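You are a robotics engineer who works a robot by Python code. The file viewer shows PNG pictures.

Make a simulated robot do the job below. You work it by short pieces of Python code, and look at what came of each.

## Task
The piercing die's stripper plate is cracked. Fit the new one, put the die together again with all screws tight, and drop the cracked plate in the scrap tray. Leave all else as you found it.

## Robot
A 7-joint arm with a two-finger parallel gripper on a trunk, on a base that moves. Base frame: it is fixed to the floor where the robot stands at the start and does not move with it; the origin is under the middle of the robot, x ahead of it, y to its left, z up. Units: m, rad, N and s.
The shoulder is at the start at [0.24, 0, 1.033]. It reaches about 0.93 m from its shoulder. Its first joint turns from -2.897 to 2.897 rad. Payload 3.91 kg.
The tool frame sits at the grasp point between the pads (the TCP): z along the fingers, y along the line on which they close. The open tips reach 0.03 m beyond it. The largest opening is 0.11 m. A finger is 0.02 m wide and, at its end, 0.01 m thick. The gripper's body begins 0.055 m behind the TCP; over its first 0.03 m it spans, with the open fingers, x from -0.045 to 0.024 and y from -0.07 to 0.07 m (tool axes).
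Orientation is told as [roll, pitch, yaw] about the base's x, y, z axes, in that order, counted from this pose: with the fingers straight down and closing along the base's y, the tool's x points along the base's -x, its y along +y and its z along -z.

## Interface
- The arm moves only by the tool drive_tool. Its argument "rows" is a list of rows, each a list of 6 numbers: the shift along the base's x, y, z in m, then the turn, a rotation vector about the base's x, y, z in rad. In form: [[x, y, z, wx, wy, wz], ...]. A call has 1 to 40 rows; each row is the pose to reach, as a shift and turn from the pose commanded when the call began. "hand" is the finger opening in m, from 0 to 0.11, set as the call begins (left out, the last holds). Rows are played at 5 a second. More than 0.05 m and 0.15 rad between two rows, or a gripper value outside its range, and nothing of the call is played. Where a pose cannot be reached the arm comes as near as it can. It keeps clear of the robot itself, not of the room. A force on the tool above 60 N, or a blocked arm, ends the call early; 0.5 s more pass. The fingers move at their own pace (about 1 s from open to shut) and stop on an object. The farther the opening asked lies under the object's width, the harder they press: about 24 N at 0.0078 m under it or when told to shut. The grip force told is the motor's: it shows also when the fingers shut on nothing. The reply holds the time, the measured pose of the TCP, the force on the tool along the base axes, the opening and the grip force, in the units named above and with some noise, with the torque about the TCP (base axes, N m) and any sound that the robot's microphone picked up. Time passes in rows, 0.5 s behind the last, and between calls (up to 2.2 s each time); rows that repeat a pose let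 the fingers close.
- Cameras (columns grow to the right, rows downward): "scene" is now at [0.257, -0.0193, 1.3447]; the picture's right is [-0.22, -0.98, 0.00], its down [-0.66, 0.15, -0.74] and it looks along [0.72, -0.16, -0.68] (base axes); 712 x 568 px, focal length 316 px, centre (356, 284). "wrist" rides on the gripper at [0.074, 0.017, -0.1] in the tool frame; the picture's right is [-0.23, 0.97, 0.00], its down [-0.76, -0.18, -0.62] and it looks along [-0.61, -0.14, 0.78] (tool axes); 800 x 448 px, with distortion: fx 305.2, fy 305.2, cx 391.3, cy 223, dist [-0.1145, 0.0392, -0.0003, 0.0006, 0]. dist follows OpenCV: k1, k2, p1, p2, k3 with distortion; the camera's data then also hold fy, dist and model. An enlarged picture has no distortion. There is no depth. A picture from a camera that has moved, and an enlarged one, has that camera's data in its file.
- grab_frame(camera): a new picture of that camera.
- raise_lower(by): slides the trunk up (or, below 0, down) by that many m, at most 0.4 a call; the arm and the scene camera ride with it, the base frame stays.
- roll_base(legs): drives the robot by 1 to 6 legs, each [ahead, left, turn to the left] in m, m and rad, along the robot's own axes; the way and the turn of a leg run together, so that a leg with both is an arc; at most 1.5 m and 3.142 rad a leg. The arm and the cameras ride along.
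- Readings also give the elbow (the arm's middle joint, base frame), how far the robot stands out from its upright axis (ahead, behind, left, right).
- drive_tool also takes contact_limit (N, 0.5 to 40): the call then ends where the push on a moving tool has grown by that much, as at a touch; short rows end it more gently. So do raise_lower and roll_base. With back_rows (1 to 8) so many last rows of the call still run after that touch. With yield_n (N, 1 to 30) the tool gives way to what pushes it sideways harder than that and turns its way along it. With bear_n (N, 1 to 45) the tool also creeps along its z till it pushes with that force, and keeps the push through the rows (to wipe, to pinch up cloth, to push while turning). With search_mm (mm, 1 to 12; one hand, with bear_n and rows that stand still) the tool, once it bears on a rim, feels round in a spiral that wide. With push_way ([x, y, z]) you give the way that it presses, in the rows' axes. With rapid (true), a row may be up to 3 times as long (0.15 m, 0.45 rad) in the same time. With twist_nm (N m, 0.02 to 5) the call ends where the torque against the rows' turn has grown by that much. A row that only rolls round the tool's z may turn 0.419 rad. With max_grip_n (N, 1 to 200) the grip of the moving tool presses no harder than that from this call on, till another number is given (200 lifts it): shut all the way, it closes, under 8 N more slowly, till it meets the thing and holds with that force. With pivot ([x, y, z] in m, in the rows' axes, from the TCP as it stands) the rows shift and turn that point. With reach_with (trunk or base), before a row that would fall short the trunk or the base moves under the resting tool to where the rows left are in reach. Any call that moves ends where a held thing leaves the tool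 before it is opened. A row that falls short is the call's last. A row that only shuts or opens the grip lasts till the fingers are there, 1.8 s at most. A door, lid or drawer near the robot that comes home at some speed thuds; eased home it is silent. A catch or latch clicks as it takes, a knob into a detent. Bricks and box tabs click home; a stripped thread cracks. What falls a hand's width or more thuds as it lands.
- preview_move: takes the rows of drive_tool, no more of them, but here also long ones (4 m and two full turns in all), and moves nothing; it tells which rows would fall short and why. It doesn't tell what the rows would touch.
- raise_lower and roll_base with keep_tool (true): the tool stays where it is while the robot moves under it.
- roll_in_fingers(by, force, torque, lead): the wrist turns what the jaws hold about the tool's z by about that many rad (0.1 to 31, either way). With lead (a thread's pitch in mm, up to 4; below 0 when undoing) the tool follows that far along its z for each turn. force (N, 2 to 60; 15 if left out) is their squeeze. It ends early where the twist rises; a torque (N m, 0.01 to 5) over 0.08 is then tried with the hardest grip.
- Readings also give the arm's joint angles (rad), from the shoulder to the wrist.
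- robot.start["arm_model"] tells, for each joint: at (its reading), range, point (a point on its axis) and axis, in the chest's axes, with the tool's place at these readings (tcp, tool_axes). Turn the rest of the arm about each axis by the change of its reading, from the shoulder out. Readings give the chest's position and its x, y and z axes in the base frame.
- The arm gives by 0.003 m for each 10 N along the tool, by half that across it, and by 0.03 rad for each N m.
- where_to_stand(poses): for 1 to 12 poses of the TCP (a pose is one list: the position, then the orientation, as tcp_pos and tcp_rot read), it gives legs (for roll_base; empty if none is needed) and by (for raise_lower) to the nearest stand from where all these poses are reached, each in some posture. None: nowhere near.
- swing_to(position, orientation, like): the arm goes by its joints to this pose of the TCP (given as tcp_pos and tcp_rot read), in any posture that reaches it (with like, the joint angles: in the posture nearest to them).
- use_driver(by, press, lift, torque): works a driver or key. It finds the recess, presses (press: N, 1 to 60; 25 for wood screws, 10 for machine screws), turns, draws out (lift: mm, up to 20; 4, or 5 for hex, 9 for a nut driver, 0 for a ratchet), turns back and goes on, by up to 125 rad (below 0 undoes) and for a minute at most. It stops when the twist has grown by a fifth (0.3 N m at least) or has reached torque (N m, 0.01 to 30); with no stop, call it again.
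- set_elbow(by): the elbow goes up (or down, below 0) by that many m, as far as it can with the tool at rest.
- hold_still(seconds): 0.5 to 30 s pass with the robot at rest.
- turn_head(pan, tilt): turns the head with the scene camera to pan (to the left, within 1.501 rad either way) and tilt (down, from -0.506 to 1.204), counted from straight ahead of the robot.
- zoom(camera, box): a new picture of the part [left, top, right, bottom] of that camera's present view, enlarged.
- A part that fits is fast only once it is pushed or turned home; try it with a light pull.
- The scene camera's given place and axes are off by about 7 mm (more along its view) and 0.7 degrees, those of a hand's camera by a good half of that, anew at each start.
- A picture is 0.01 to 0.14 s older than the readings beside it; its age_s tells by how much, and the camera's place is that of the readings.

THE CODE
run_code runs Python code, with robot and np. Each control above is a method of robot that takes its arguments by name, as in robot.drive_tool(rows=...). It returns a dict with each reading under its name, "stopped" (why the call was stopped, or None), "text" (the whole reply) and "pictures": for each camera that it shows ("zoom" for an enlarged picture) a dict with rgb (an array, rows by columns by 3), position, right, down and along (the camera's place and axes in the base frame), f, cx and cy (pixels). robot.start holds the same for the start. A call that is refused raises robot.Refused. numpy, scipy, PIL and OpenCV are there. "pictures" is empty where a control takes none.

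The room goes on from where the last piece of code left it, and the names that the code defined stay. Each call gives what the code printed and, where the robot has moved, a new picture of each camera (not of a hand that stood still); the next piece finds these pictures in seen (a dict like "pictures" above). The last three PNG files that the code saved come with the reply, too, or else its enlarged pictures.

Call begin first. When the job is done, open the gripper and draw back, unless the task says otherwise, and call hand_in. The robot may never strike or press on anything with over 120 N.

Request:
begin()

```text
The code runs in /workdir/runs/start0.
time_s: 0.0
tcp_pos: [0.4474, -0.3618, 1.0671]
tcp_rot: [0.001, 0.0, 0.0]
contact_force: [-0.9, 0.4, 0.5]
torque: [0.03, 0.02, 0.05]
width: 0.1099
grip_force: 0.0
joint angles: [0.047, 1.854, 1.126, 1.885, 1.145, 1.881, 1.077]
elbow: [0.5801, -0.0456, 1.1457]
trunk travel left (down, up): [-0.548, 0.135]
robot x, y, heading: [0.0017, -0.0022, -0.005]
stands out: [0.651, 0.34, 0.34, 0.431]
chest position: [0.1402, 0.0013, 1.0338]
chest axes: [[1.0, 0.0, 0.0], [0.0, 1.0, 0.0], [0.0, 0.0, 1.0]]
head pan, tilt: [-0.218, 0.744]
at 0 s; pictures: scene, wrist
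```

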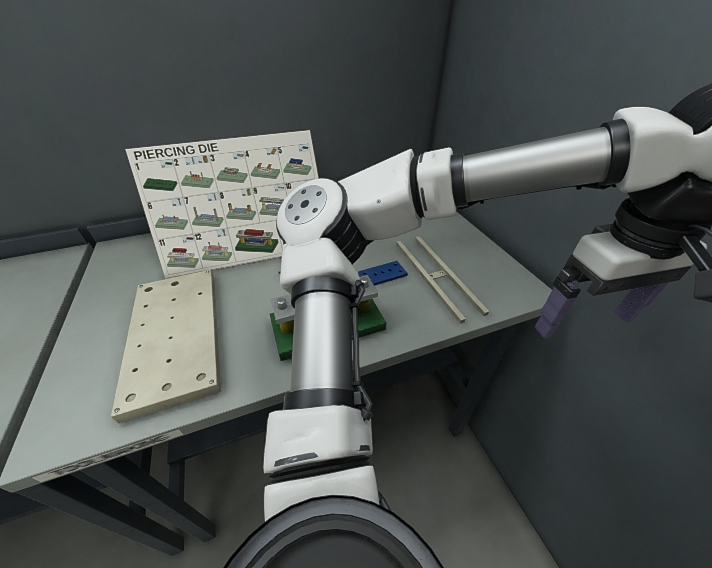

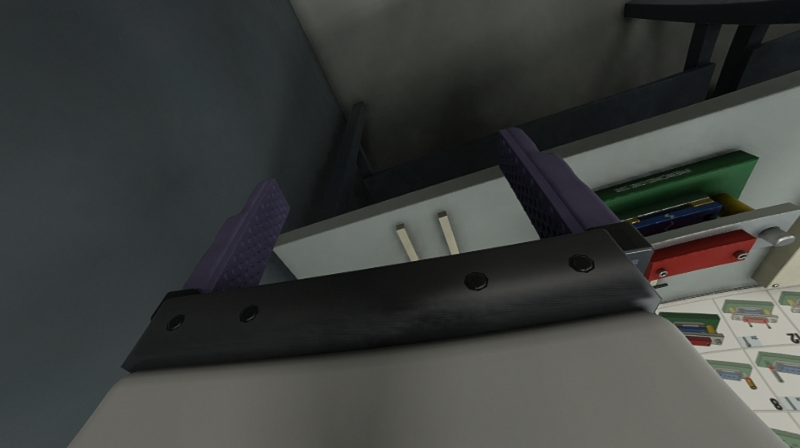

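```python
print({k:v for k,v in robot.start.items() if k not in('pictures',)})
print({k:{a:b for a,b in v.items() if a!='rgb'} for k,v in robot.start['pictures'].items()})
r=robot.zoom(camera='scene',box=[115,120,325,290])
print(r['text'])
```

```text
{'stopped': None, 'text': 'time_s: 0.0\ntcp_pos: [0.4474, -0.3618, 1.0671]\ntcp_rot: [0.001, 0.0, 0.0]\ncontact_force: [-0.9, 0.4, 0.5]\ntorque: [0.03, 0.02, 0.05]\nwidth: 0.1099\ngrip_force: 0.0\njoint angles: [0.047, 1.854, 1.126, 1.885, 1.145, 1.881, 1.077]\nelbow: [0.5801, -0.0456, 1.1457]\ntrunk travel left (down, up): [-0.548, 0.135]\nrobot x, y, heading: [0.0017, -0.0022, -0.005]\nstands out: [0.651, 0.34, 0.34, 0.431]\nchest position: [0.1402, 0.0013, 1.0338]\nchest axes: [[1.0, 0.0, 0.0], [0.0, 1.0, 0.0], [0.0, 0.0, 1.0]]\nhead pan, tilt: [-0.218, 0.744]', 'time_s': 0.0, 'tcp_pos': [0.4474, -0.3618, 1.0671], 'tcp_rot': [0.001, 0.0, 0.0], 'contact_force': [-0.9, 0.4, 0.5], 'torque': [0.03, 0.02, 0.05], 'width': 0.1099, 'grip_force': 0.0, 'joint angles': [0.047, 1.854, 1.126, 1.885, 1.145, 1.881, 1.077], 'elbow': [0.5801, -0.0456, 1.1457], 'trunk travel left (down, up)': [-0.548, 0.135], 'robot x, y, heading': [0.0017, -0.0022, -0.005], 'stands out': [0.651, 0.34, 0.34, 0.431], 'chest position': [0.1402, 0.0013, 1.0338], 'chest axes': [[1.0, 0.0, 0.0], [0.0, 1.0, 0.0], [0.0, 0.0, 1.0]], 'head pan, tilt': [-0.218, 0.744], 'arm_model': {'at': [0.04782, 1.85424, 1.12626, 1.88408, 1.14494, 1.88234, 1.07757], 'range': [[-2.86234, 2.86234], [-1.15192, 2.16421], [-2.56563, 2.56563], [0.03491, 2.56563], [-2.86234, 2.86234], [-2.00713, 2.00713], [-3.00197, 3.00197]], 'point': [[0.1, 0.0, 0.1], [0.1, 0.0, 0.0], [0.2036, -0.005, 0.0302], [0.4395, -0.0481, 0.1152], [0.418, -0.156, 0.1644], [0.3076, -0.3612, 0.2395], [0.3076, -0.3612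, 0.1695]], 'axis': [[0.0, 0.0, -1.0], [-0.0478, -0.9989, 0.0], [0.959, -0.0459, 0.2796], [0.2316, -0.4416, -0.8668], [-0.4509, -0.8383, 0.3066], [0.8807, -0.4736, 0.0001], [0.0, -0.0001, -1.0]], 'slides': [False, False, False, False, False, False, False], 'tcp': [0.3076, -0.3612, 0.0345], 'tool_axes': [[-1.0, 0.0001, 0.0], [0.0001, 1.0, -0.0001], [0.0, -0.0001, -1.0]]}}
{'scene': {'position': array([ 0.257 , -0.0193,  1.3447]), 'right': array([-0.2164, -0.9763,  0.    ]), 'down': array([-0.6612,  0.1466, -0.7358]), 'along': array([ 0.7183, -0.1592, -0.6772]), 'f': 315.7, 'cx': 356.0, 'cy': 284.0, 'age_s': 0.043}, 'wrist': {'position': array([ 0.3745, -0.3418,  1.1673]), 'right': array([ 2.277e-01,  9.737e-01, -2.000e-04]), 'down': array([ 0.7623, -0.1782,  0.6223]), 'along': array([ 0.6059, -0.1419, -0.7828]), 'f': 305.2, 'cx': 391.3, 'cy': 223.0, 'fy': 305.2, 'dist': array([-0.1145,  0.0392, -0.0003,  0.0006,  0.    ]), 'model': 'radial', 'age_s': 0.04}}
3.34 times; it has an f, cx and cy of its own
at 0 s; pictures: 002_zoom.png
```

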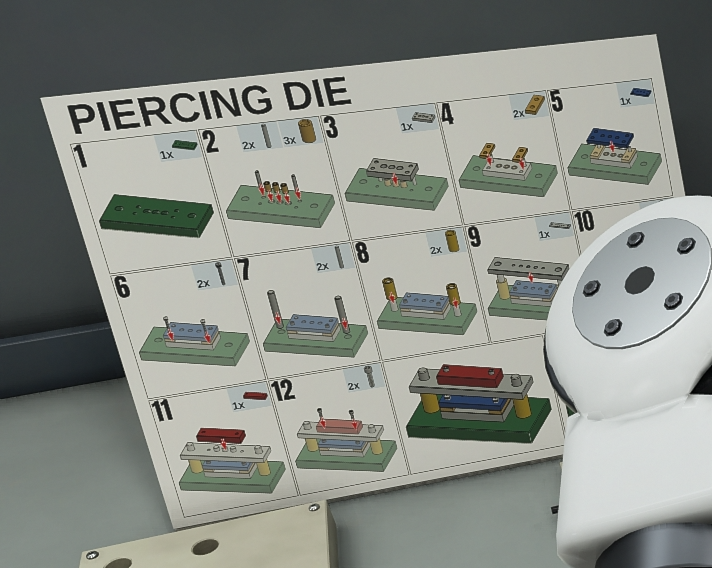

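```python
from PIL import Image
import cv2
def save(p,name):
    Image.fromarray(np.asarray(p['rgb']).astype(np.uint8)).save(name)
r=robot.turn_head(pan=0.6,tilt=0.7)
print(r['text'], r['pictures'].keys())
p=robot.grab_frame(camera='scene')['pictures']['scene']; save(p,'a.png')
r=robot.turn_head(pan=1.4,tilt=0.6)
p=robot.grab_frame(camera='scene')['pictures']['scene']; save(p,'b.png')
r=robot.turn_head(pan=-1.2,tilt=0.7)
p=robot.grab_frame(camera='scene')['pictures']['scene']; save(p,'c.png')
r=robot.turn_head(pan=0,tilt=0.75)
```

```text
time_s: 1.6
tcp_pos: [0.4474, -0.3618, 1.0671]
tcp_rot: [0.001, 0.0, 0.0]
contact_force: [-0.2, 0.5, -0.1]
torque: [0.01, 0.0, 0.0]
width: 0.1099
grip_force: 0.1
joint angles: [0.047, 1.854, 1.126, 1.885, 1.145, 1.881, 1.077]
elbow: [0.5801, -0.0456, 1.1457]
trunk travel left (down, up): [-0.548, 0.135]
robot x, y, heading: [0.0017, -0.0022, -0.005]
stands out: [0.651, 0.34, 0.34, 0.431]
chest position: [0.1402, 0.0013, 1.0338]
chest axes: [[1.0, 0.0, 0.0], [0.0, 1.0, 0.0], [0.0, 0.0, 1.0]]
head pan, tilt: [0.599, 0.702] dict_keys([])
at 8 s; pictures: scene, wrist, a.png, b.png, c.png
```

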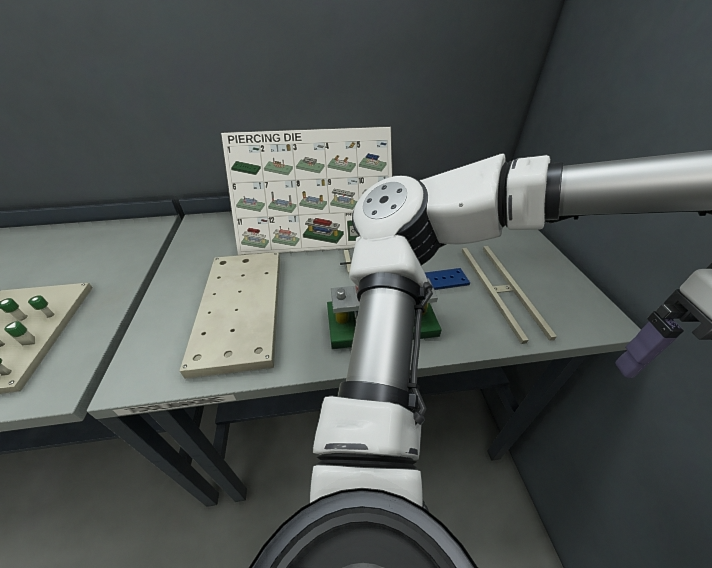

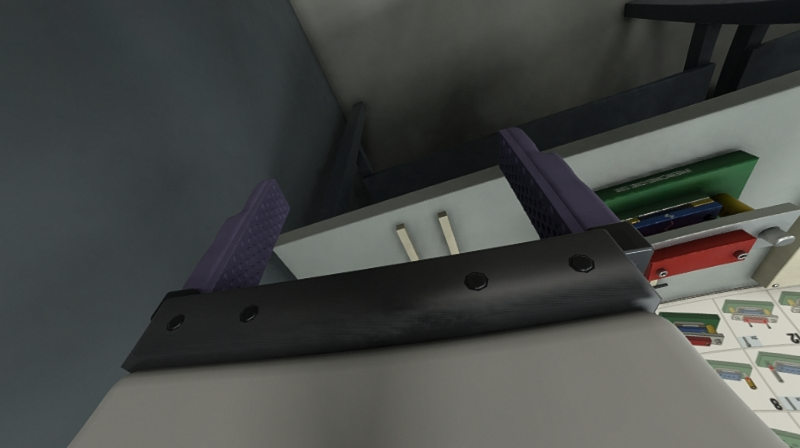

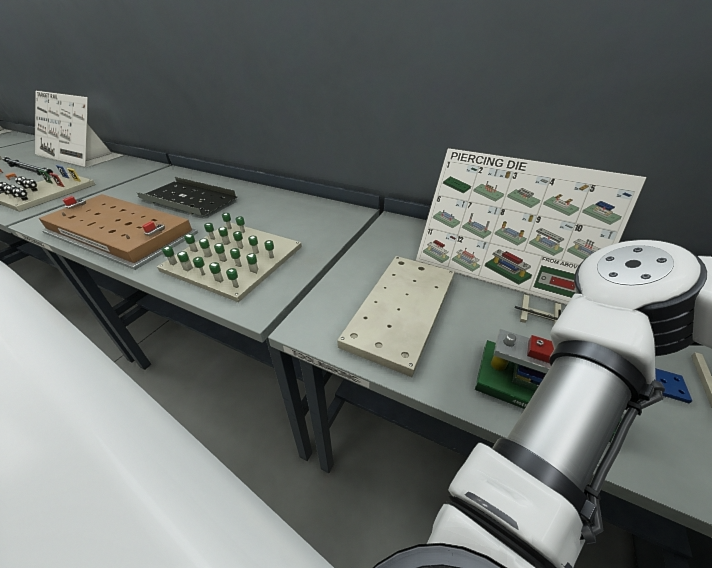

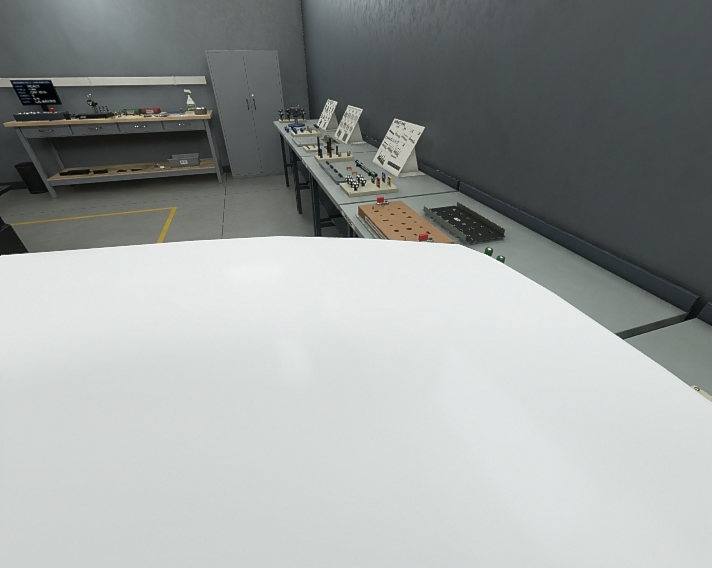

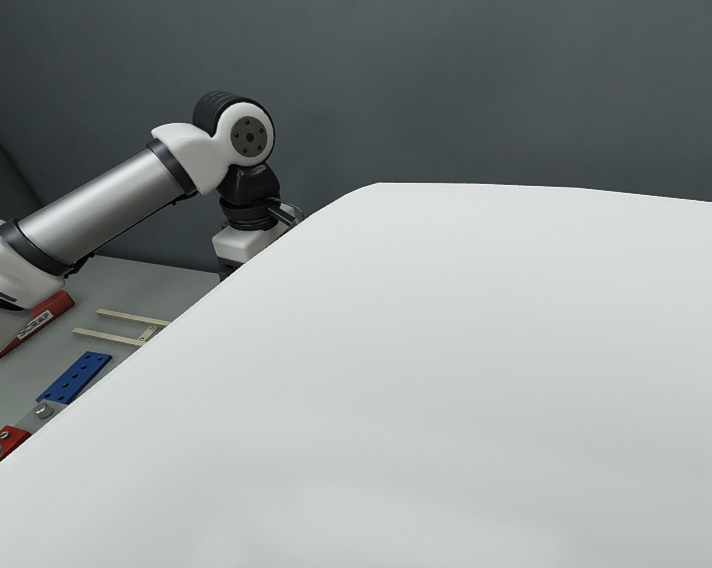

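```python
from scipy.spatial.transform import Rotation as Rot
np.set_printoptions(precision=4,suppress=True,linewidth=150)
def ray(p,u,v):
    f=p['f']; fy=p.get('fy',f)
    if 'dist' in p and p['dist'] is not None:
        K=np.array([[f,0,p['cx']],[0,fy,p['cy']],[0,0,1.]])
        xy=cv2.undistortPointsIter(np.array([[[u,v]]],float),K,np.array(p['dist'],float),None,None,(3,100,1e-10))[0,0]
    else: xy=np.array([(u-p['cx'])/f,(v-p['cy'])/fy])
    d=xy[0]*np.array(p['right'])+xy[1]*np.array(p['down'])+np.array(p['along'])
    return np.array(p['position'],float),d/np.linalg.norm(d)
def onz(p,u,v,z):
    o,d=ray(p,u,v); return o+d*(z-o[2])/d[2]
def proj(p,X):
    X=np.array(X,float)-np.array(p['position'])
    x=X@np.array(p['right']);y=X@np.array(p['down']);z=X@np.array(p['along'])
    x/=z;y/=z
    if 'dist' in p and p['dist'] is not None:
        k1,k2,p1,p2,k3=p['dist']; r2=x*x+y*y; s=1+k1*r2+k2*r2*r2+k3*r2**3
        x,y=x*s+2*p1*x*y+p2*(r2+2*x*x), y*s+p1*(r2+2*y*y)+2*p2*x*y
    return np.array([p['cx']+p['f']*x,p['cy']+p.get('fy',p['f'])*y])
def tri(obs):
    A=np.zeros((3,3));b=np.zeros(3);rs=[]
    for p,u,v in obs:
        o,d=ray(p,u,v);M=np.eye(3)-np.outer(d,d);A+=M;b+=M@o;rs.append((o,M))
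    X=np.linalg.solve(A,b)
    return X,[round(float(np.linalg.norm(M@(X-o))),4) for o,M in rs]
s=seen['scene'];w=seen['wrist']
print(tri([(s,640,343),(w,273,240)]))
print(tri([(s,526,340),(w,443,214)]))
print(tri([(s,554,336),(w,401,226)]))
print(tri([(s,341,292),(w,785,238)]))
X,_=tri([(s,640,343),(w,273,240)])
for uv in [(87,411),(185,215),(540,230),(183,372),(274,361),(215,256),(279,253),(332,342),(441,330)]:
    print(uv,onz(s,*uv,X[2]))
print('floor corner',onz(s,510,450,0),onz(s,573,566,0))
```

```text
(array([ 0.678 , -0.6296,  0.7691]), [0.0044, 0.0044])
(array([ 0.6301, -0.3302,  0.8445]), [0.004, 0.004])
(array([ 0.6395, -0.3894,  0.8434]), [0.0048, 0.0048])
(array([0.6715, 0.0274, 0.9381]), [0.0015, 0.0015])
(87, 411) [0.529  0.502  0.7691]
(185, 215) [1.2307 0.5967 0.7691]
(540, 230) [ 1.1358 -0.6032  0.7691]
(183, 372) [0.6111 0.3557 0.7691]
(274, 361) [0.6373 0.1734 0.7691]
(215, 256) [0.9983 0.4161 0.7691]
(279, 253) [1.0127 0.2296 0.7691]
(332, 342) [0.6866 0.0533 0.7691]
(441, 330) [ 0.7204 -0.1968  0.7691]
floor corner [ 0.7295 -0.6153  0.    ] [ 0.3826 -0.6922  0.    ]
at 8 s; pictures: none, as the robot has not moved
```

```python
AM=robot.start['arm_model']
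def fk(q,chest=np.array([0.1402,0.0013,1.0338]),Rc=np.eye(3)):
    T=np.eye(4); pts=[]
    for i in range(7):
        a=np.array(AM['axis'][i]);a=a/np.linalg.norm(a);p=np.array(AM['point'][i])
        pts.append((T@np.r_[p,1])[:3])
        R=Rot.from_rotvec(a*(q[i]-AM['at'][i])).as_matrix()
        M=np.eye(4);M[:3,:3]=R;M[:3,3]=p-R@p
        T=T@M
    tcp=(T@np.r_[AM['tcp'],1])[:3]
    Rt=T[:3,:3]@np.array(AM['tool_axes']).T
    return chest+Rc@tcp,Rc@Rt,[chest+Rc@x for x in pts]
print(fk(robot.start['joint angles']))
def st(r):
    print('t',r.get('time_s'),'pos',r['tcp_pos'],'rot',r['tcp_rot'],'F',r['contact_force'],'T',r['torque'],'w',r['width'],'g',r['grip_force'],'stop',r['stopped'])
r=robot.set_elbow(by=0.25);print(r['text'])
```

```text
(array([ 0.4477, -0.3599,  1.0682]), array([[-1.    , -0.0004, -0.0004],
       [-0.0004,  1.    , -0.0013],
       [ 0.0004, -0.0013, -1.    ]]), [array([0.2402, 0.0013, 1.1338]), array([0.2402, 0.0013, 1.0338]), array([ 0.3438, -0.0036,  1.064 ]), array([ 0.5798, -0.0465,  1.1489]), array([ 0.5583, -0.1544,  1.1981]), array([ 0.4478, -0.3596,  1.2732]), array([ 0.4478, -0.3597,  1.2032])])
time_s: 8.8
tcp_pos: [0.4477, -0.3619, 1.067]
tcp_rot: [0.001, 0.0, 0.0]
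contact_force: [0.8, 0.7, -0.7]
torque: [-0.01, 0.0, -0.06]
width: 0.1099
grip_force: 0.1
joint angles: [-0.075, 2.157, 1.314, 1.885, 0.937, 1.6, 1.243]
elbow: [0.5376, -0.0126, 1.2409]
out of reach, approached as far as the arm can: row 1
trunk travel left (down, up): [-0.548, 0.135]
robot x, y, heading: [0.0017, -0.0022, -0.005]
stands out: [0.612, 0.34, 0.34, 0.431]
chest position: [0.1402, -0.0009, 1.0332]
chest axes: [[1.0, 0.0, -0.0002], [0.0, 1.0, 0.0], [0.0002, 0.0, 1.0]]
head pan, tilt: [0.0, 0.75]
at 9 s; pictures: scene, wrist
```

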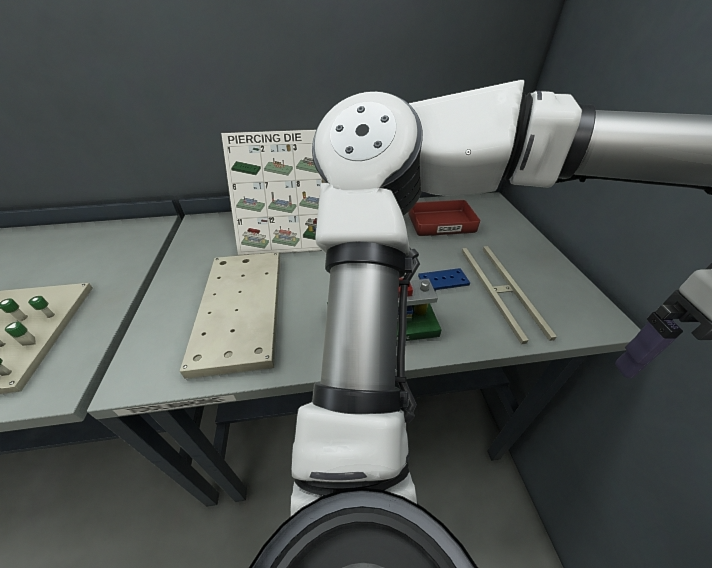

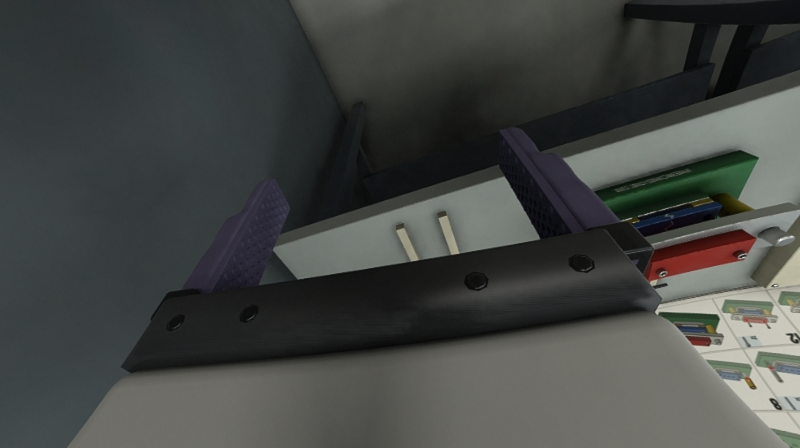

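```python
from scipy.optimize import least_squares
R0=np.diag([-1.,1,-1])
def Rtool(rpy): return Rot.from_euler('xyz',rpy).as_matrix()@R0
def rpy_of(R): return Rot.from_matrix(R@R0.T).as_euler('xyz')
LO=np.array([a for a,b in AM['range']]);HI=np.array([b for a,b in AM['range']])
def ik(pos,R,q0,chest=np.array([0.1402,0.0013,1.0338]),Rc=np.eye(3),fix=None):
    def f(q):
        t,Rt,_=fk(q,chest,Rc)
        e=np.r_[t-pos,0.3*Rot.from_matrix(Rt@R.T).as_rotvec(),0.001*(q-q0)]
        if fix: e=np.r_[e,[q[i]-v for i,v in fix.items()]]
        return e
    s=least_squares(f,np.clip(q0,LO+1e-3,HI-1e-3),bounds=(LO,HI))
    return s.x,np.linalg.norm(s.fun[:6])
q=np.array([-0.075, 2.157, 1.314, 1.885, 0.937, 1.6, 1.243])
for q2 in np.arange(2.1,0.8,-0.15):
    q,e=ik(np.array([0.4477,-0.3619,1.067]),R0,q,fix={1:q2})
    print(q,round(e,4),fk(q)[2][3])
```

```text
[-0.0492  2.1     1.284   1.881   0.9801  1.6493  1.2078] 0.0 [ 0.5472 -0.0174  1.2241]
[0.0083 1.95   1.1933 1.881  1.084  1.7856 1.1256] 0.0 [ 0.5695 -0.0342  1.1791]
[0.0798 1.8    1.0942 1.881  1.1838 1.9349 1.0529] 0.0 [ 0.5835 -0.0576  1.1313]
[0.1149 1.6547 1.0129 1.9225 1.2745 2.0071 1.007 ] 0.019 [ 0.5916 -0.0693  1.0825]
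[0.1101 1.5135 0.9612 1.9944 1.3586 2.0071 0.9936] 0.0542 [ 0.5954 -0.067   1.0333]
[0.1049 1.3722 0.9171 2.0625 1.4461 2.0071 1.0008] 0.0894 [ 0.5925 -0.0639  0.9837]
[0.0992 1.2302 0.8795 2.1282 1.5412 2.0071 1.0292] 0.1243 [ 0.5826 -0.0601  0.9347]
[0.0933 1.087  0.8482 2.1926 1.6485 2.0071 1.0801] 0.1585 [ 0.5658 -0.0557  0.8869]
[0.0885 0.9421 0.8226 2.2566 1.7733 2.0071 1.1553] 0.1914 [ 0.542  -0.0514  0.8414]
at 9 s; pictures: none, as the robot has not moved
```

```python
q=np.array([0.047+0.8, 1.854, 1.126, 1.885, 1.145, 1.881, 1.077])
t,Rt,pts=fk(q);print(t,rpy_of(Rt),pts)
r=robot.swing_to(position=t.tolist(),orientation=rpy_of(Rt).tolist(),like=q.tolist());print(r['text'])
```

```text
[ 0.1257 -0.3992  1.0682] [-0.0013  0.0004 -0.7996] [array([0.2402, 0.0013, 1.1338]), array([0.2402, 0.0013, 1.0338]), array([ 0.3089, -0.0765,  1.064 ]), array([ 0.4425, -0.2756,  1.1489]), array([ 0.3501, -0.3353,  1.1981]), array([ 0.126 , -0.3991,  1.2732]), array([ 0.1259, -0.3991,  1.2032])]
time_s: 11.4
tcp_pos: [0.1263, -0.4, 1.0681]
tcp_rot: [-0.001, 0.004, -0.797]
contact_force: [-0.2, 0.9, 0.7]
torque: [-0.03, -0.02, 0.0]
width: 0.1099
grip_force: 0.0
joint angles: [0.834, 1.878, 1.136, 1.887, 1.124, 1.861, 1.082]
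elbow: [0.4442, -0.2737, 1.1552]
trunk travel left (down, up): [-0.548, 0.135]
robot x, y, heading: [0.0017, -0.0022, -0.005]
stands out: [0.51, 0.34, 0.34, 0.456]
chest position: [0.1399, -0.0003, 1.0326]
chest axes: [[1.0, 0.0, 0.0], [0.0, 1.0, 0.0], [0.0, 0.0, 1.0]]
head pan, tilt: [0.0, 0.75]
at 11 s; pictures: scene, wrist
```

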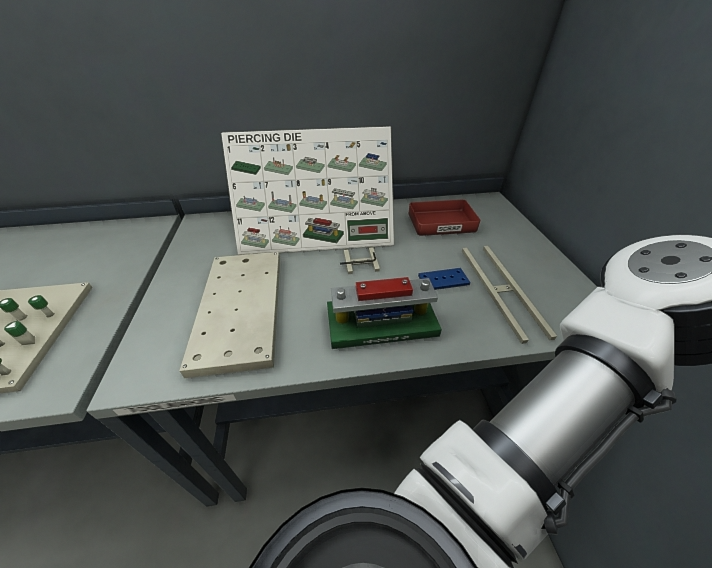

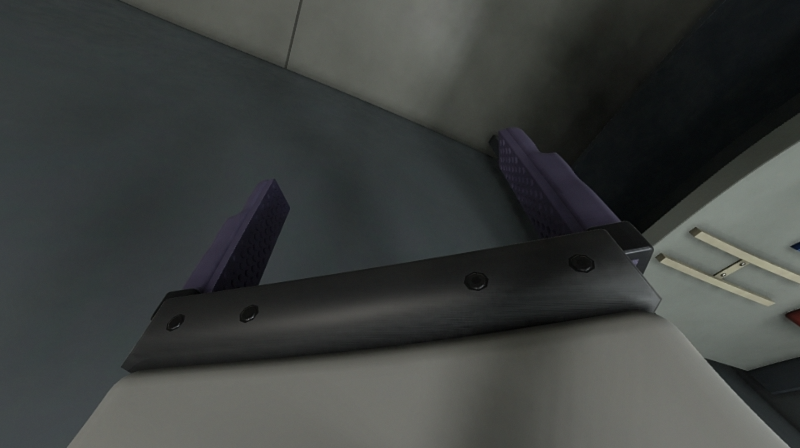

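```python
S0=seen['scene']
def Z(cam,box,name=None):
    p=robot.zoom(camera=cam,box=[float(b) for b in box])['pictures']['zoom']
    if name: save(p,name)
    return p
z1=Z('scene',[218,122,318,202],'a.png')
z2=Z('scene',[300,122,400,202],'b.png')
z3=Z('scene',[228,175,400,260],'c.png')
```

```text
at 11 s; pictures: a.png, b.png, c.png
```

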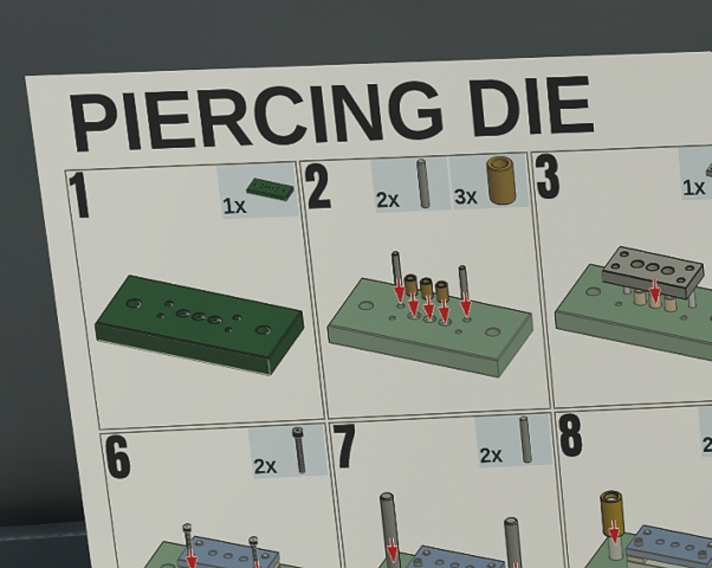

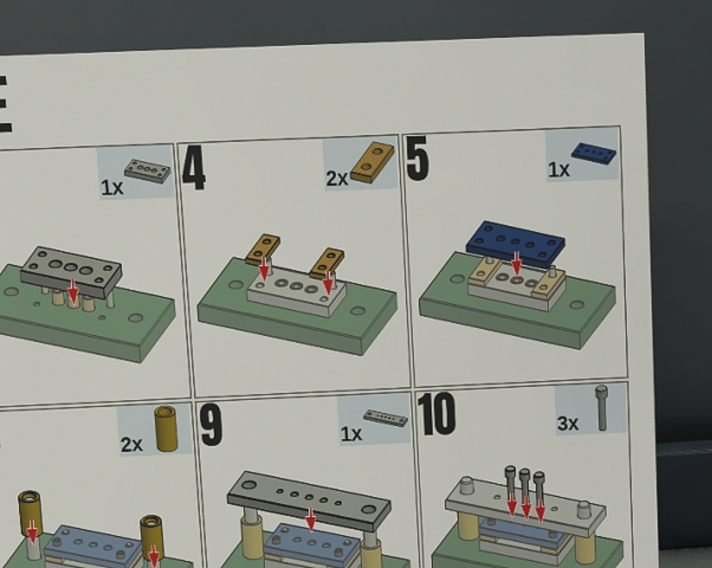

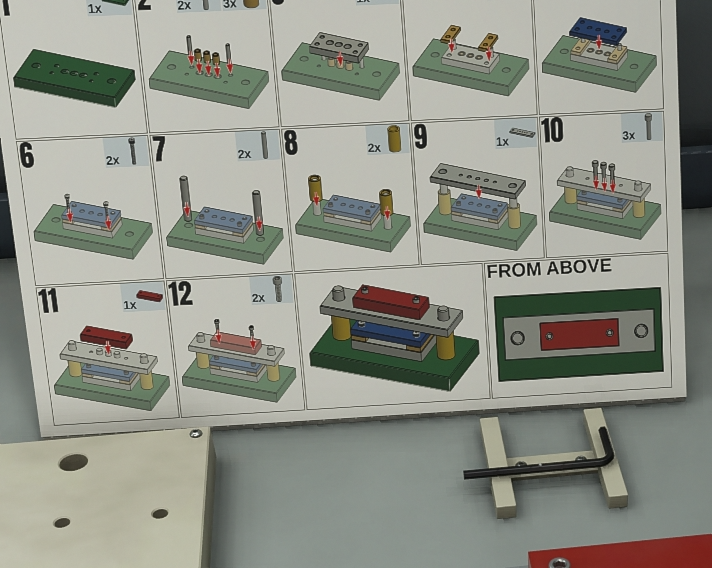

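```python
zd=Z('scene',[320,245,450,355],'a.png')
zr=Z('scene',[405,190,565,350],'b.png')
zb=Z('scene',[165,245,305,385],'c.png')
```

```text
at 11 s; pictures: a.png, b.png, c.png
```

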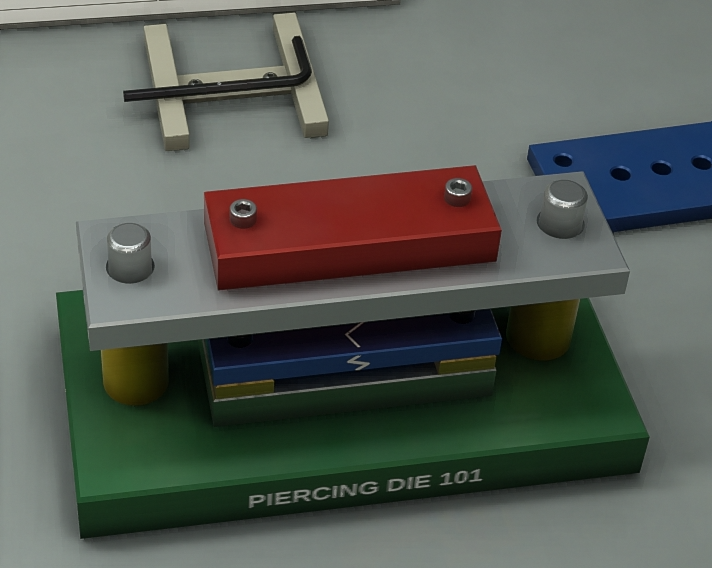

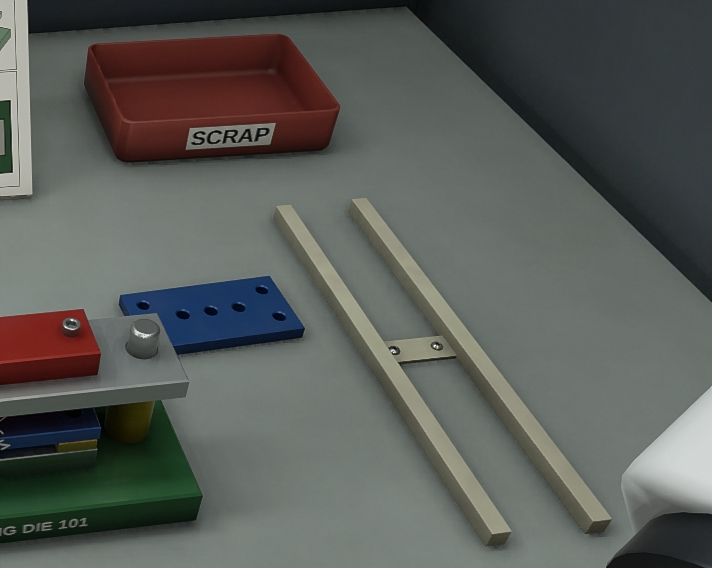

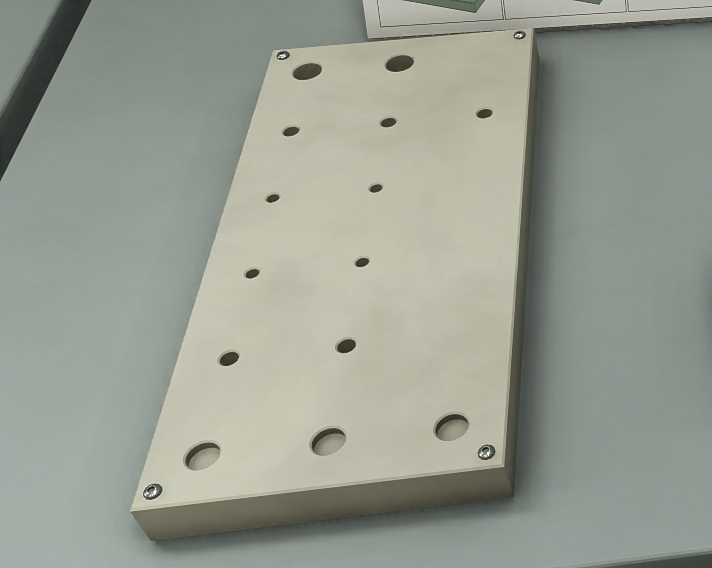

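```python
z1=Z('scene',[228,182,300,250],'a.png')
z2=Z('scene',[325,175,395,245],'b.png')
z3=Z('scene',[350,300,420,335],'c.png')
q0=np.array([0.047, 1.854, 1.126, 1.885, 1.145, 1.881, 1.077])
for pos in [(0.6,-0.06,1.08),(0.66,-0.06,0.92),(0.86,0,0.86),(0.7,0.25,0.9),(0.75,-0.35,0.9)]:
  for yaw in (0,1.57,-1.57):
    q,e=ik(np.array(pos),Rtool([0,0,yaw]),q0+np.r_[np.zeros(6),-yaw])
    print(pos,yaw,q,round(e,4),fk(q)[2][3])
```

```text
(0.6, -0.06, 1.08) 0 [-0.8428  1.7529  0.9701  2.0187  1.1089  2.0071  1.8051] 0.0 [0.4951 0.2436 1.1186]
(0.6, -0.06, 1.08) 1.57 [-0.8428  1.7529  0.9701  2.0187  1.1089  2.0071  0.2352] 0.0 [0.4951 0.2436 1.1186]
(0.6, -0.06, 1.08) -1.57 [-0.7578  1.6945  0.9096  2.1473  1.0855  2.0071  3.002 ] 0.0752 [0.5169 0.2248 1.0997]
(0.66, -0.06, 0.92) 0 [-0.858   1.5398  1.3028  2.0504  1.473   1.8226  1.9411] 0.0 [0.5014 0.2515 1.0319]
(0.66, -0.06, 0.92) 1.57 [-0.858   1.5398  1.3028  2.0503  1.473   1.8226  0.3712] 0.0 [0.5014 0.2515 1.0319]
(0.66, -0.06, 0.92) -1.57 [-0.7214  1.4317  1.2047  2.2115  1.5031  2.0071  3.002 ] 0.1052 [0.531  0.2132 0.9964]
(0.86, 0, 0.86) 0 [-0.6353  1.5938  1.5174  1.2751  1.5644  1.6286  2.5011] 0.0 [0.5507 0.1865 1.044 ]
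(0.86, 0, 0.86) 1.57 [-0.6353  1.5938  1.5174  1.275   1.5643  1.6286  0.9311] 0.0 [0.5507 0.1865 1.044 ]
(0.86, 0, 0.86) -1.57 [-0.5661  2.1642  2.3145  1.9184  1.8251  0.621   3.002 ] 0.1893 [0.5173 0.1466 1.2153]
(0.7, 0.25, 0.9) 0 [-1.3378  1.5646  1.3849  1.7026  1.5524  1.7559  2.7758] 0.0 [0.357  0.3436 1.0381]
(0.7, 0.25, 0.9) 1.57 [-1.3378  1.5646  1.3849  1.7025  1.5524  1.7559  1.2058] 0.0 [0.357  0.3436 1.0381]
(0.7, 0.25, 0.9) -1.57 [-1.2294  2.1642  2.3801  2.1261  2.4749  0.3265  3.002 ] 0.2303 [0.3678 0.2878 1.214 ]
(0.75, -0.35, 0.9) 0 [-0.0288  1.6464  1.4801  1.2609  1.5262  1.6801  1.9037] 0.0 [ 0.5998 -0.0234  1.0642]
(0.75, -0.35, 0.9) 1.57 [-0.0289  1.6464  1.4801  1.2609  1.5262  1.6801  0.3338] 0.0 [ 0.5998 -0.0234  1.0642]
(0.75, -0.35, 0.9) -1.57 [-0.1143  1.6991  1.5396  1.5919  1.5707  1.5741  3.002 ] 0.0984 [0.5988 0.007  1.081 ]
at 11 s; pictures: a.png, b.png, c.png
```

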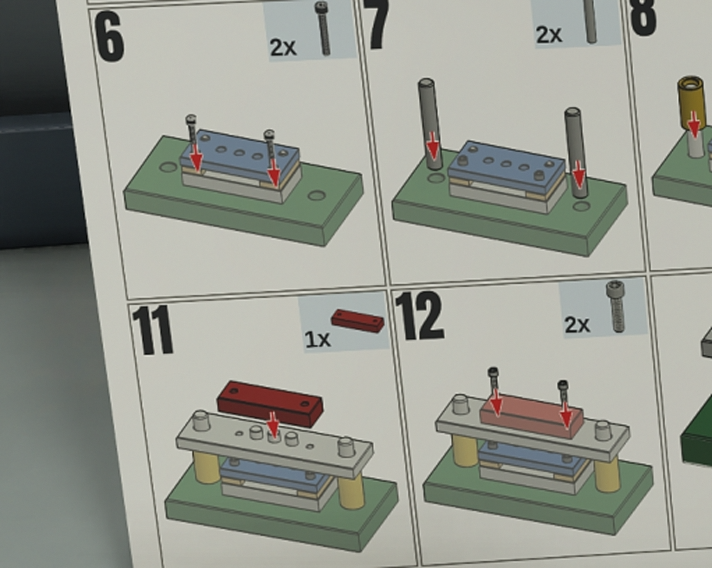

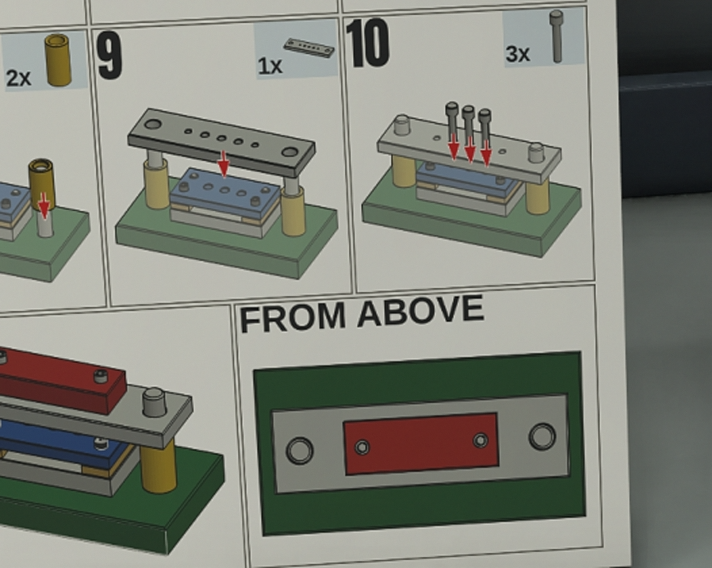

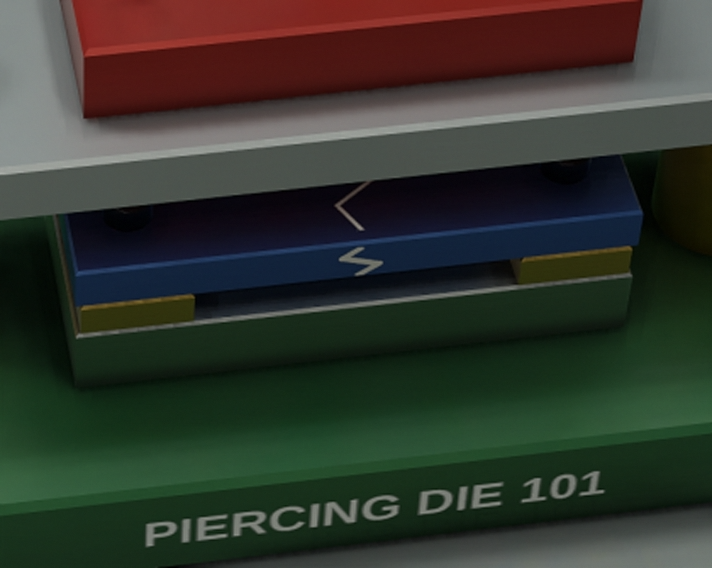

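```python
LAST={}
def upd(r):
    LAST['r']=r; LAST['pos']=np.array(r['tcp_pos']); LAST['R']=Rtool(r['tcp_rot']); LAST['q']=np.array(r['joint angles'])
    return r
CMD={}
def setcmd(r):
    upd(r); CMD['pos']=LAST['pos'].copy(); CMD['R']=LAST['R'].copy()
def rows_to(dp,rv,step=0.04,rstep=0.12,hold=0):
    n=int(max(1,np.ceil(np.linalg.norm(dp)/step),np.ceil(np.linalg.norm(rv)/rstep)))
    rows=[np.r_[dp*(i/n),rv*(i/n)].tolist() for i in range(1,n+1)]
    return rows+[rows[-1]]*hold
def go(pos=None,R=None,hand=None,step=0.03,rstep=0.12,hold=1,quiet=False,**kw):
    # absolute move, counted from the measured pose
    pos=LAST['pos'] if pos is None else np.array(pos,float)
    R=LAST['R'] if R is None else R
    dp=pos-LAST['pos']; rv=Rot.from_matrix(R@LAST['R'].T).as_rotvec()
    rows=rows_to(dp,rv,step,rstep,hold)
    assert len(rows)<=40,len(rows)
    if hand is not None: kw['hand']=hand
    r=upd(robot.drive_tool(rows=rows,**kw))
    if not quiet: st(r); extra(r)
    return r
def rel(dp=(0,0,0),rv=(0,0,0),hand=None,step=0.03,rstep=0.12,hold=1,quiet=False,**kw):
    rows=rows_to(np.array(dp,float),np.array(rv,float),step,rstep,hold)
    assert len(rows)<=40,len(rows)
    if hand is not None: kw['hand']=hand
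    r=upd(robot.drive_tool(rows=rows,**kw))
    if not quiet: st(r); extra(r)
    return r
STD=('time_s','tcp_pos','tcp_rot','contact_force','torque','width','grip_force','joint angles','elbow','trunk travel','robot x','stands out','chest ','head pan')
def extra(r):
    for l in r['text'].split('\n'):
        if not l.startswith(STD): print('   !',l)
q=np.array([0.047, 1.854, 1.126, 1.885, 1.145, 1.881, 1.077])
r=upd(robot.swing_to(position=[0.4474,-0.3618,1.0671],orientation=[0,0,0],like=q.tolist()));st(r)
r=go([0.64,-0.06,1.07],R0);print(r['text'])
```

```text
t 13.6 pos [0.4477, -0.3626, 1.0677] rot [-0.005, 0.006, -0.002] F [-0.3, 0.0, -0.1] T [0.03, 0.0, -0.01] w 0.1099 g 0.0 stop None
t 16.6 pos [0.6376, -0.058, 1.0704] rot [0.009, -0.006, 0.002] F [0.0, 0.1, -0.1] T [-0.01, 0.0, 0.0] w 0.1099 g 0.1 stop None
   ! joints allow a turn about the tool's z of: [1.047, -5.061]
time_s: 16.6
tcp_pos: [0.6376, -0.058, 1.0704]
tcp_rot: [0.009, -0.006, 0.002]
contact_force: [0.0, 0.1, -0.1]
torque: [-0.01, 0.0, 0.0]
width: 0.1099
grip_force: 0.1
joint angles: [-0.89, 1.883, 1.121, 1.927, 1.112, 1.861, 1.969]
elbow: [0.4766, 0.2426, 1.1606]
joints allow a turn about the tool's z of: [1.047, -5.061]
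trunk travel left (down, up): [-0.548, 0.135]
robot x, y, heading: [0.0017, -0.0022, -0.005]
stands out: [0.685, 0.34, 0.34, 0.34]
chest position: [0.141, 0.0004, 1.0351]
chest axes: [[1.0, 0.0, 0.0], [0.0, 1.0, -0.0001], [0.0, 0.0001, 1.0]]
head pan, tilt: [0.0, 0.75]
at 17 s; pictures: scene, wrist
```

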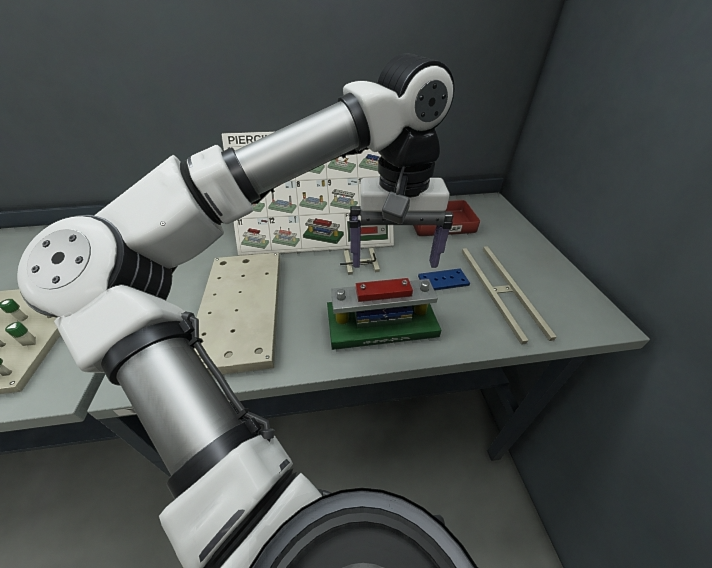

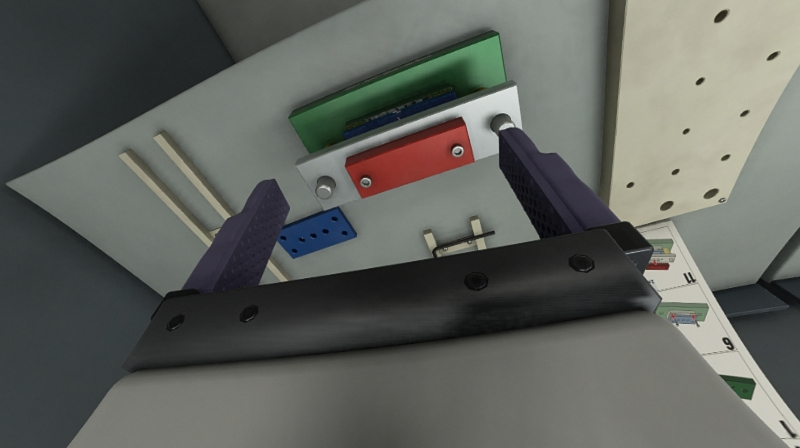

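```python
s=seen['scene'];w=seen['wrist']
F={'scrL':((364.2,283.3),(458,151)),'scrR':((403.7,279.5),(366,182)),'postR':((423.5,280.5),(324,190)),'baseFL':((331.5,341.5),(498,33)),'baseFR':((441,330),(289,118)),
'newBR':((465.5,267.5),(294,258)),'boardhole':((260,349.5),(0,0)),'corner':((649,341),(6,183))}
for k,(a,b) in F.items():
    if b[0]: print(k,tri([(s,*a),(w,*b)]))
p=Z('wrist',[270,10,550,230],'a.png'); print({k:v for k,v in p.items() if k!='rgb'},p['rgb'].shape)
p=Z('wrist',[260,195,380,265],'b.png')
p=Z('wrist',[400,200,520,270],'c.png')
```

```text
scrL (array([ 0.6715, -0.0143,  0.9635]), [0.0005, 0.0005])
scrR (array([ 0.6821, -0.0871,  0.9629]), [0.0006, 0.0006])
postR (array([ 0.6827, -0.1233,  0.9601]), [0.0006, 0.0006])
baseFL (array([0.6142, 0.0454, 0.8696]), [0.0002, 0.0002])
baseFR (array([ 0.645 , -0.165 ,  0.8649]), [0.0005, 0.0005])
newBR (array([ 0.8695, -0.2738,  0.8298]), [0.0046, 0.0046])
corner (array([ 0.6342, -0.5724,  0.8462]), [0.0016, 0.0016])
{'position': array([ 0.564 , -0.0412,  1.1712]), 'right': array([0.2276, 0.9737, 0.0082]), 'down': array([ 0.7578, -0.1825,  0.6266]), 'along': array([ 0.6115, -0.1364, -0.7793]), 'f': 579.4, 'cx': 361.3, 'cy': 434.1, 'age_s': 0.023} (448, 800, 3)
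at 17 s; pictures: a.png, b.png, c.png
```

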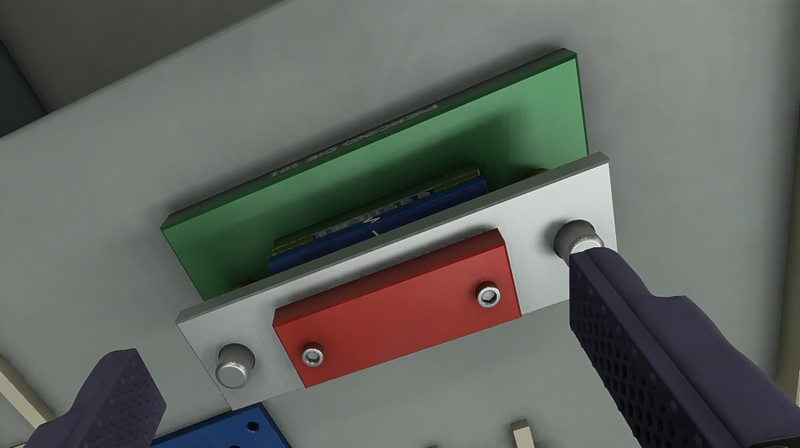

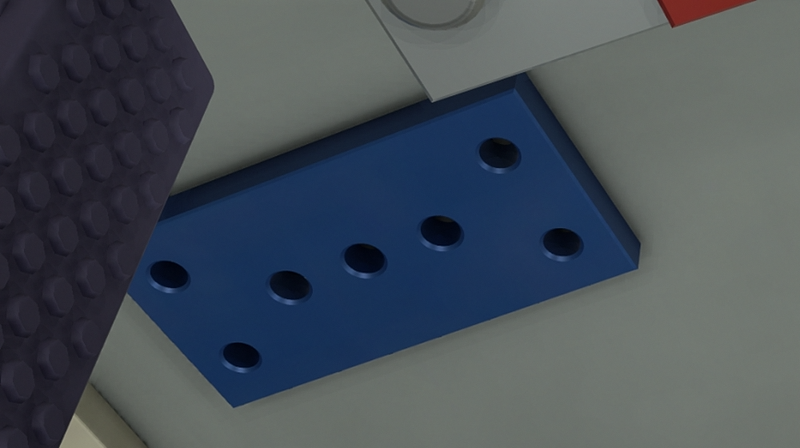

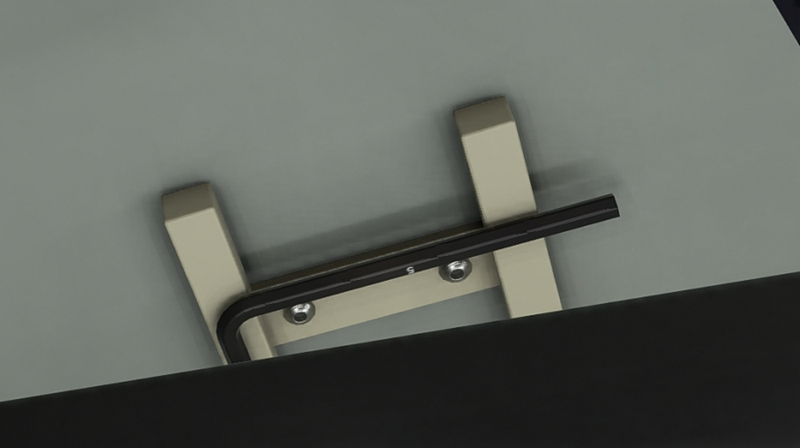

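```python
def wristcam():
    return robot.grab_frame(camera='wrist')['pictures']['wrist']
def zoom_at(X,mag=5,cam='wrist',base=None,corr=None):
    b=base if base is not None else robot.grab_frame(camera=cam)['pictures'][cam]
    H,W=b['rgb'].shape[:2]
    u,v=proj(corr(b) if corr else b,X)
    w,h=W/mag,H/mag
    l=min(max(u-w/2,0),W-w);t=min(max(v-h/2,0),H-h)
    p=robot.zoom(camera=cam,box=[float(l),float(t),float(l+w),float(t+h)])['pictures']['zoom']
    return p
def projN(p,P):
    X=P-np.array(p['position'])
    x=X@np.array(p['right']);y=X@np.array(p['down']);z=X@np.array(p['along'])
    x=x/z;y=y/z
    if p.get('dist') is not None:
        k1,k2,p1,p2,k3=p['dist']; r2=x*x+y*y; s=1+k1*r2+k2*r2*r2+k3*r2**3
        x,y=x*s+2*p1*x*y+p2*(r2+2*x*x), y*s+p1*(r2+2*y*y)+2*p2*x*y
    return p['cx']+p['f']*x,p['cy']+p.get('fy',p['f'])*y
def ortho(p,c,half=(0.02,0.02),res=0.0001,ang=0.,grid=None,gain=1.0):
    # map view: up = +x (turned by ang), left = +y
    nx=int(2*half[0]/res);ny=int(2*half[1]/res)
    a=(nx/2-np.arange(nx))[:,None]*res*np.ones((1,ny)); b=(ny/2-np.arange(ny))[None,:]*res*np.ones((nx,1))
    ca,sa=np.cos(ang),np.sin(ang)
    P=np.stack([c[0]+a*ca-b*sa,c[1]+a*sa+b*ca,c[2]+0*a],-1)
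    u,v=projN(p,P)
    im=cv2.remap(np.asarray(p['rgb']).astype(np.uint8),(u-PO).astype(np.float32),(v-PO).astype(np.float32),cv2.INTER_CUBIC)
    if gain!=1: im=(255*(im/255.)**(1/gain)).astype(np.uint8)
    if grid:
        im=im.copy()
        for k in range(-int(half[0]/grid),int(half[0]/grid)+1):
            y=int(round(nx/2-k*grid/res)); 
            if 0<=y<nx: im[y,::(1 if k==0 else 4)]=(255,255,0) if k==0 else (0,255,255)
        for k in range(-int(half[1]/grid),int(half[1]/grid)+1):
            x=int(round(ny/2-k*grid/res))
            if 0<=x<ny: im[::(1 if k==0 else 4),x]=(255,255,0) if k==0 else (0,255,255)
    return im
PO=0.5
def sv(im,name): Image.fromarray(im).save(name)
def Rz(a): return Rot.from_rotvec([0,0,a]).as_matrix()
def Ry(a): return Rot.from_rotvec([0,a,0]).as_matrix()
def Rx(a): return Rot.from_rotvec([a,0,0]).as_matrix()
FE={'sL':np.array([0.6715,-0.0143,0.963]),'sR':np.array([0.6821,-0.0871,0.963]),'pR':np.array([0.6827,-0.1233,0.96]),'pL':np.array([0.665,0.022,0.96])}
VIEWS=[]
def view():
    r=upd(robot.hold_still(seconds=0.5))
    b=wristcam()
    d={'b':b,'pos':LAST['pos'].copy(),'R':LAST['R'].copy(),'q':LAST['q'].copy()}
    for k,X in FE.items(): d[k]=zoom_at(X,6,base=b)
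    VIEWS.append(d)
view()
for pos,yaw in [((0.67,-0.05,1.03),0.0),((0.68,-0.05,1.03),0.8),((0.68,-0.05,1.03),1.57),((0.68,-0.04,1.05),2.4),((0.66,-0.05,1.05),3.1)]:
    go(pos,Rz(yaw)@R0); view()
rows=[np.hstack([ortho(d[k],FE[k],(0.012,0.012),0.00012,grid=0.005) for d in VIEWS]) for k in FE]
sv(np.vstack(rows),'a.png')
```

```text
t 18.0 pos [0.6701, -0.0465, 1.0281] rot [-0.004, 0.004, -0.002] F [0.4, -0.6, -0.7] T [0.02, -0.02, 0.02] w 0.1099 g 0.1 stop None
   ! joints allow a turn about the tool's z of: [0.873, -5.061]
t 20.4 pos [0.6816, -0.0512, 1.0305] rot [-0.002, 0.004, 0.802] F [0.7, -0.2, 0.8] T [-0.02, -0.02, 0.0] w 0.1099 g 0.0 stop None
   ! joints allow a turn about the tool's z of: [1.745, -4.363]
t 23.0 pos [0.6785, -0.0498, 1.0298] rot [0.003, -0.004, 1.57] F [-0.1, -0.4, -0.1] T [-0.02, 0.0, -0.04] w 0.1099 g 0.1 stop None
   ! joints allow a turn about the tool's z of: [2.443, -3.491]
t 25.4 pos [0.68, -0.0401, 1.0507] rot [-0.001, 0.001, 2.403] F [0.0, -0.8, -0.5] T [-0.02, -0.03, 0.01] w 0.1099 g 0.0 stop None
   ! joints allow a turn about the tool's z of: [3.316, -2.793]
t 27.4 pos [0.6596, -0.0514, 1.0483] rot [-0.002, 0.002, 3.105] F [-0.6, -0.3, 1.1] T [0.03, -0.02, 0.0] w 0.1099 g 0.0 stop None
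   ! joints allow a turn about the tool's z of: [4.014, -2.094]
at 28 s; pictures: scene, wrist, a.png
```

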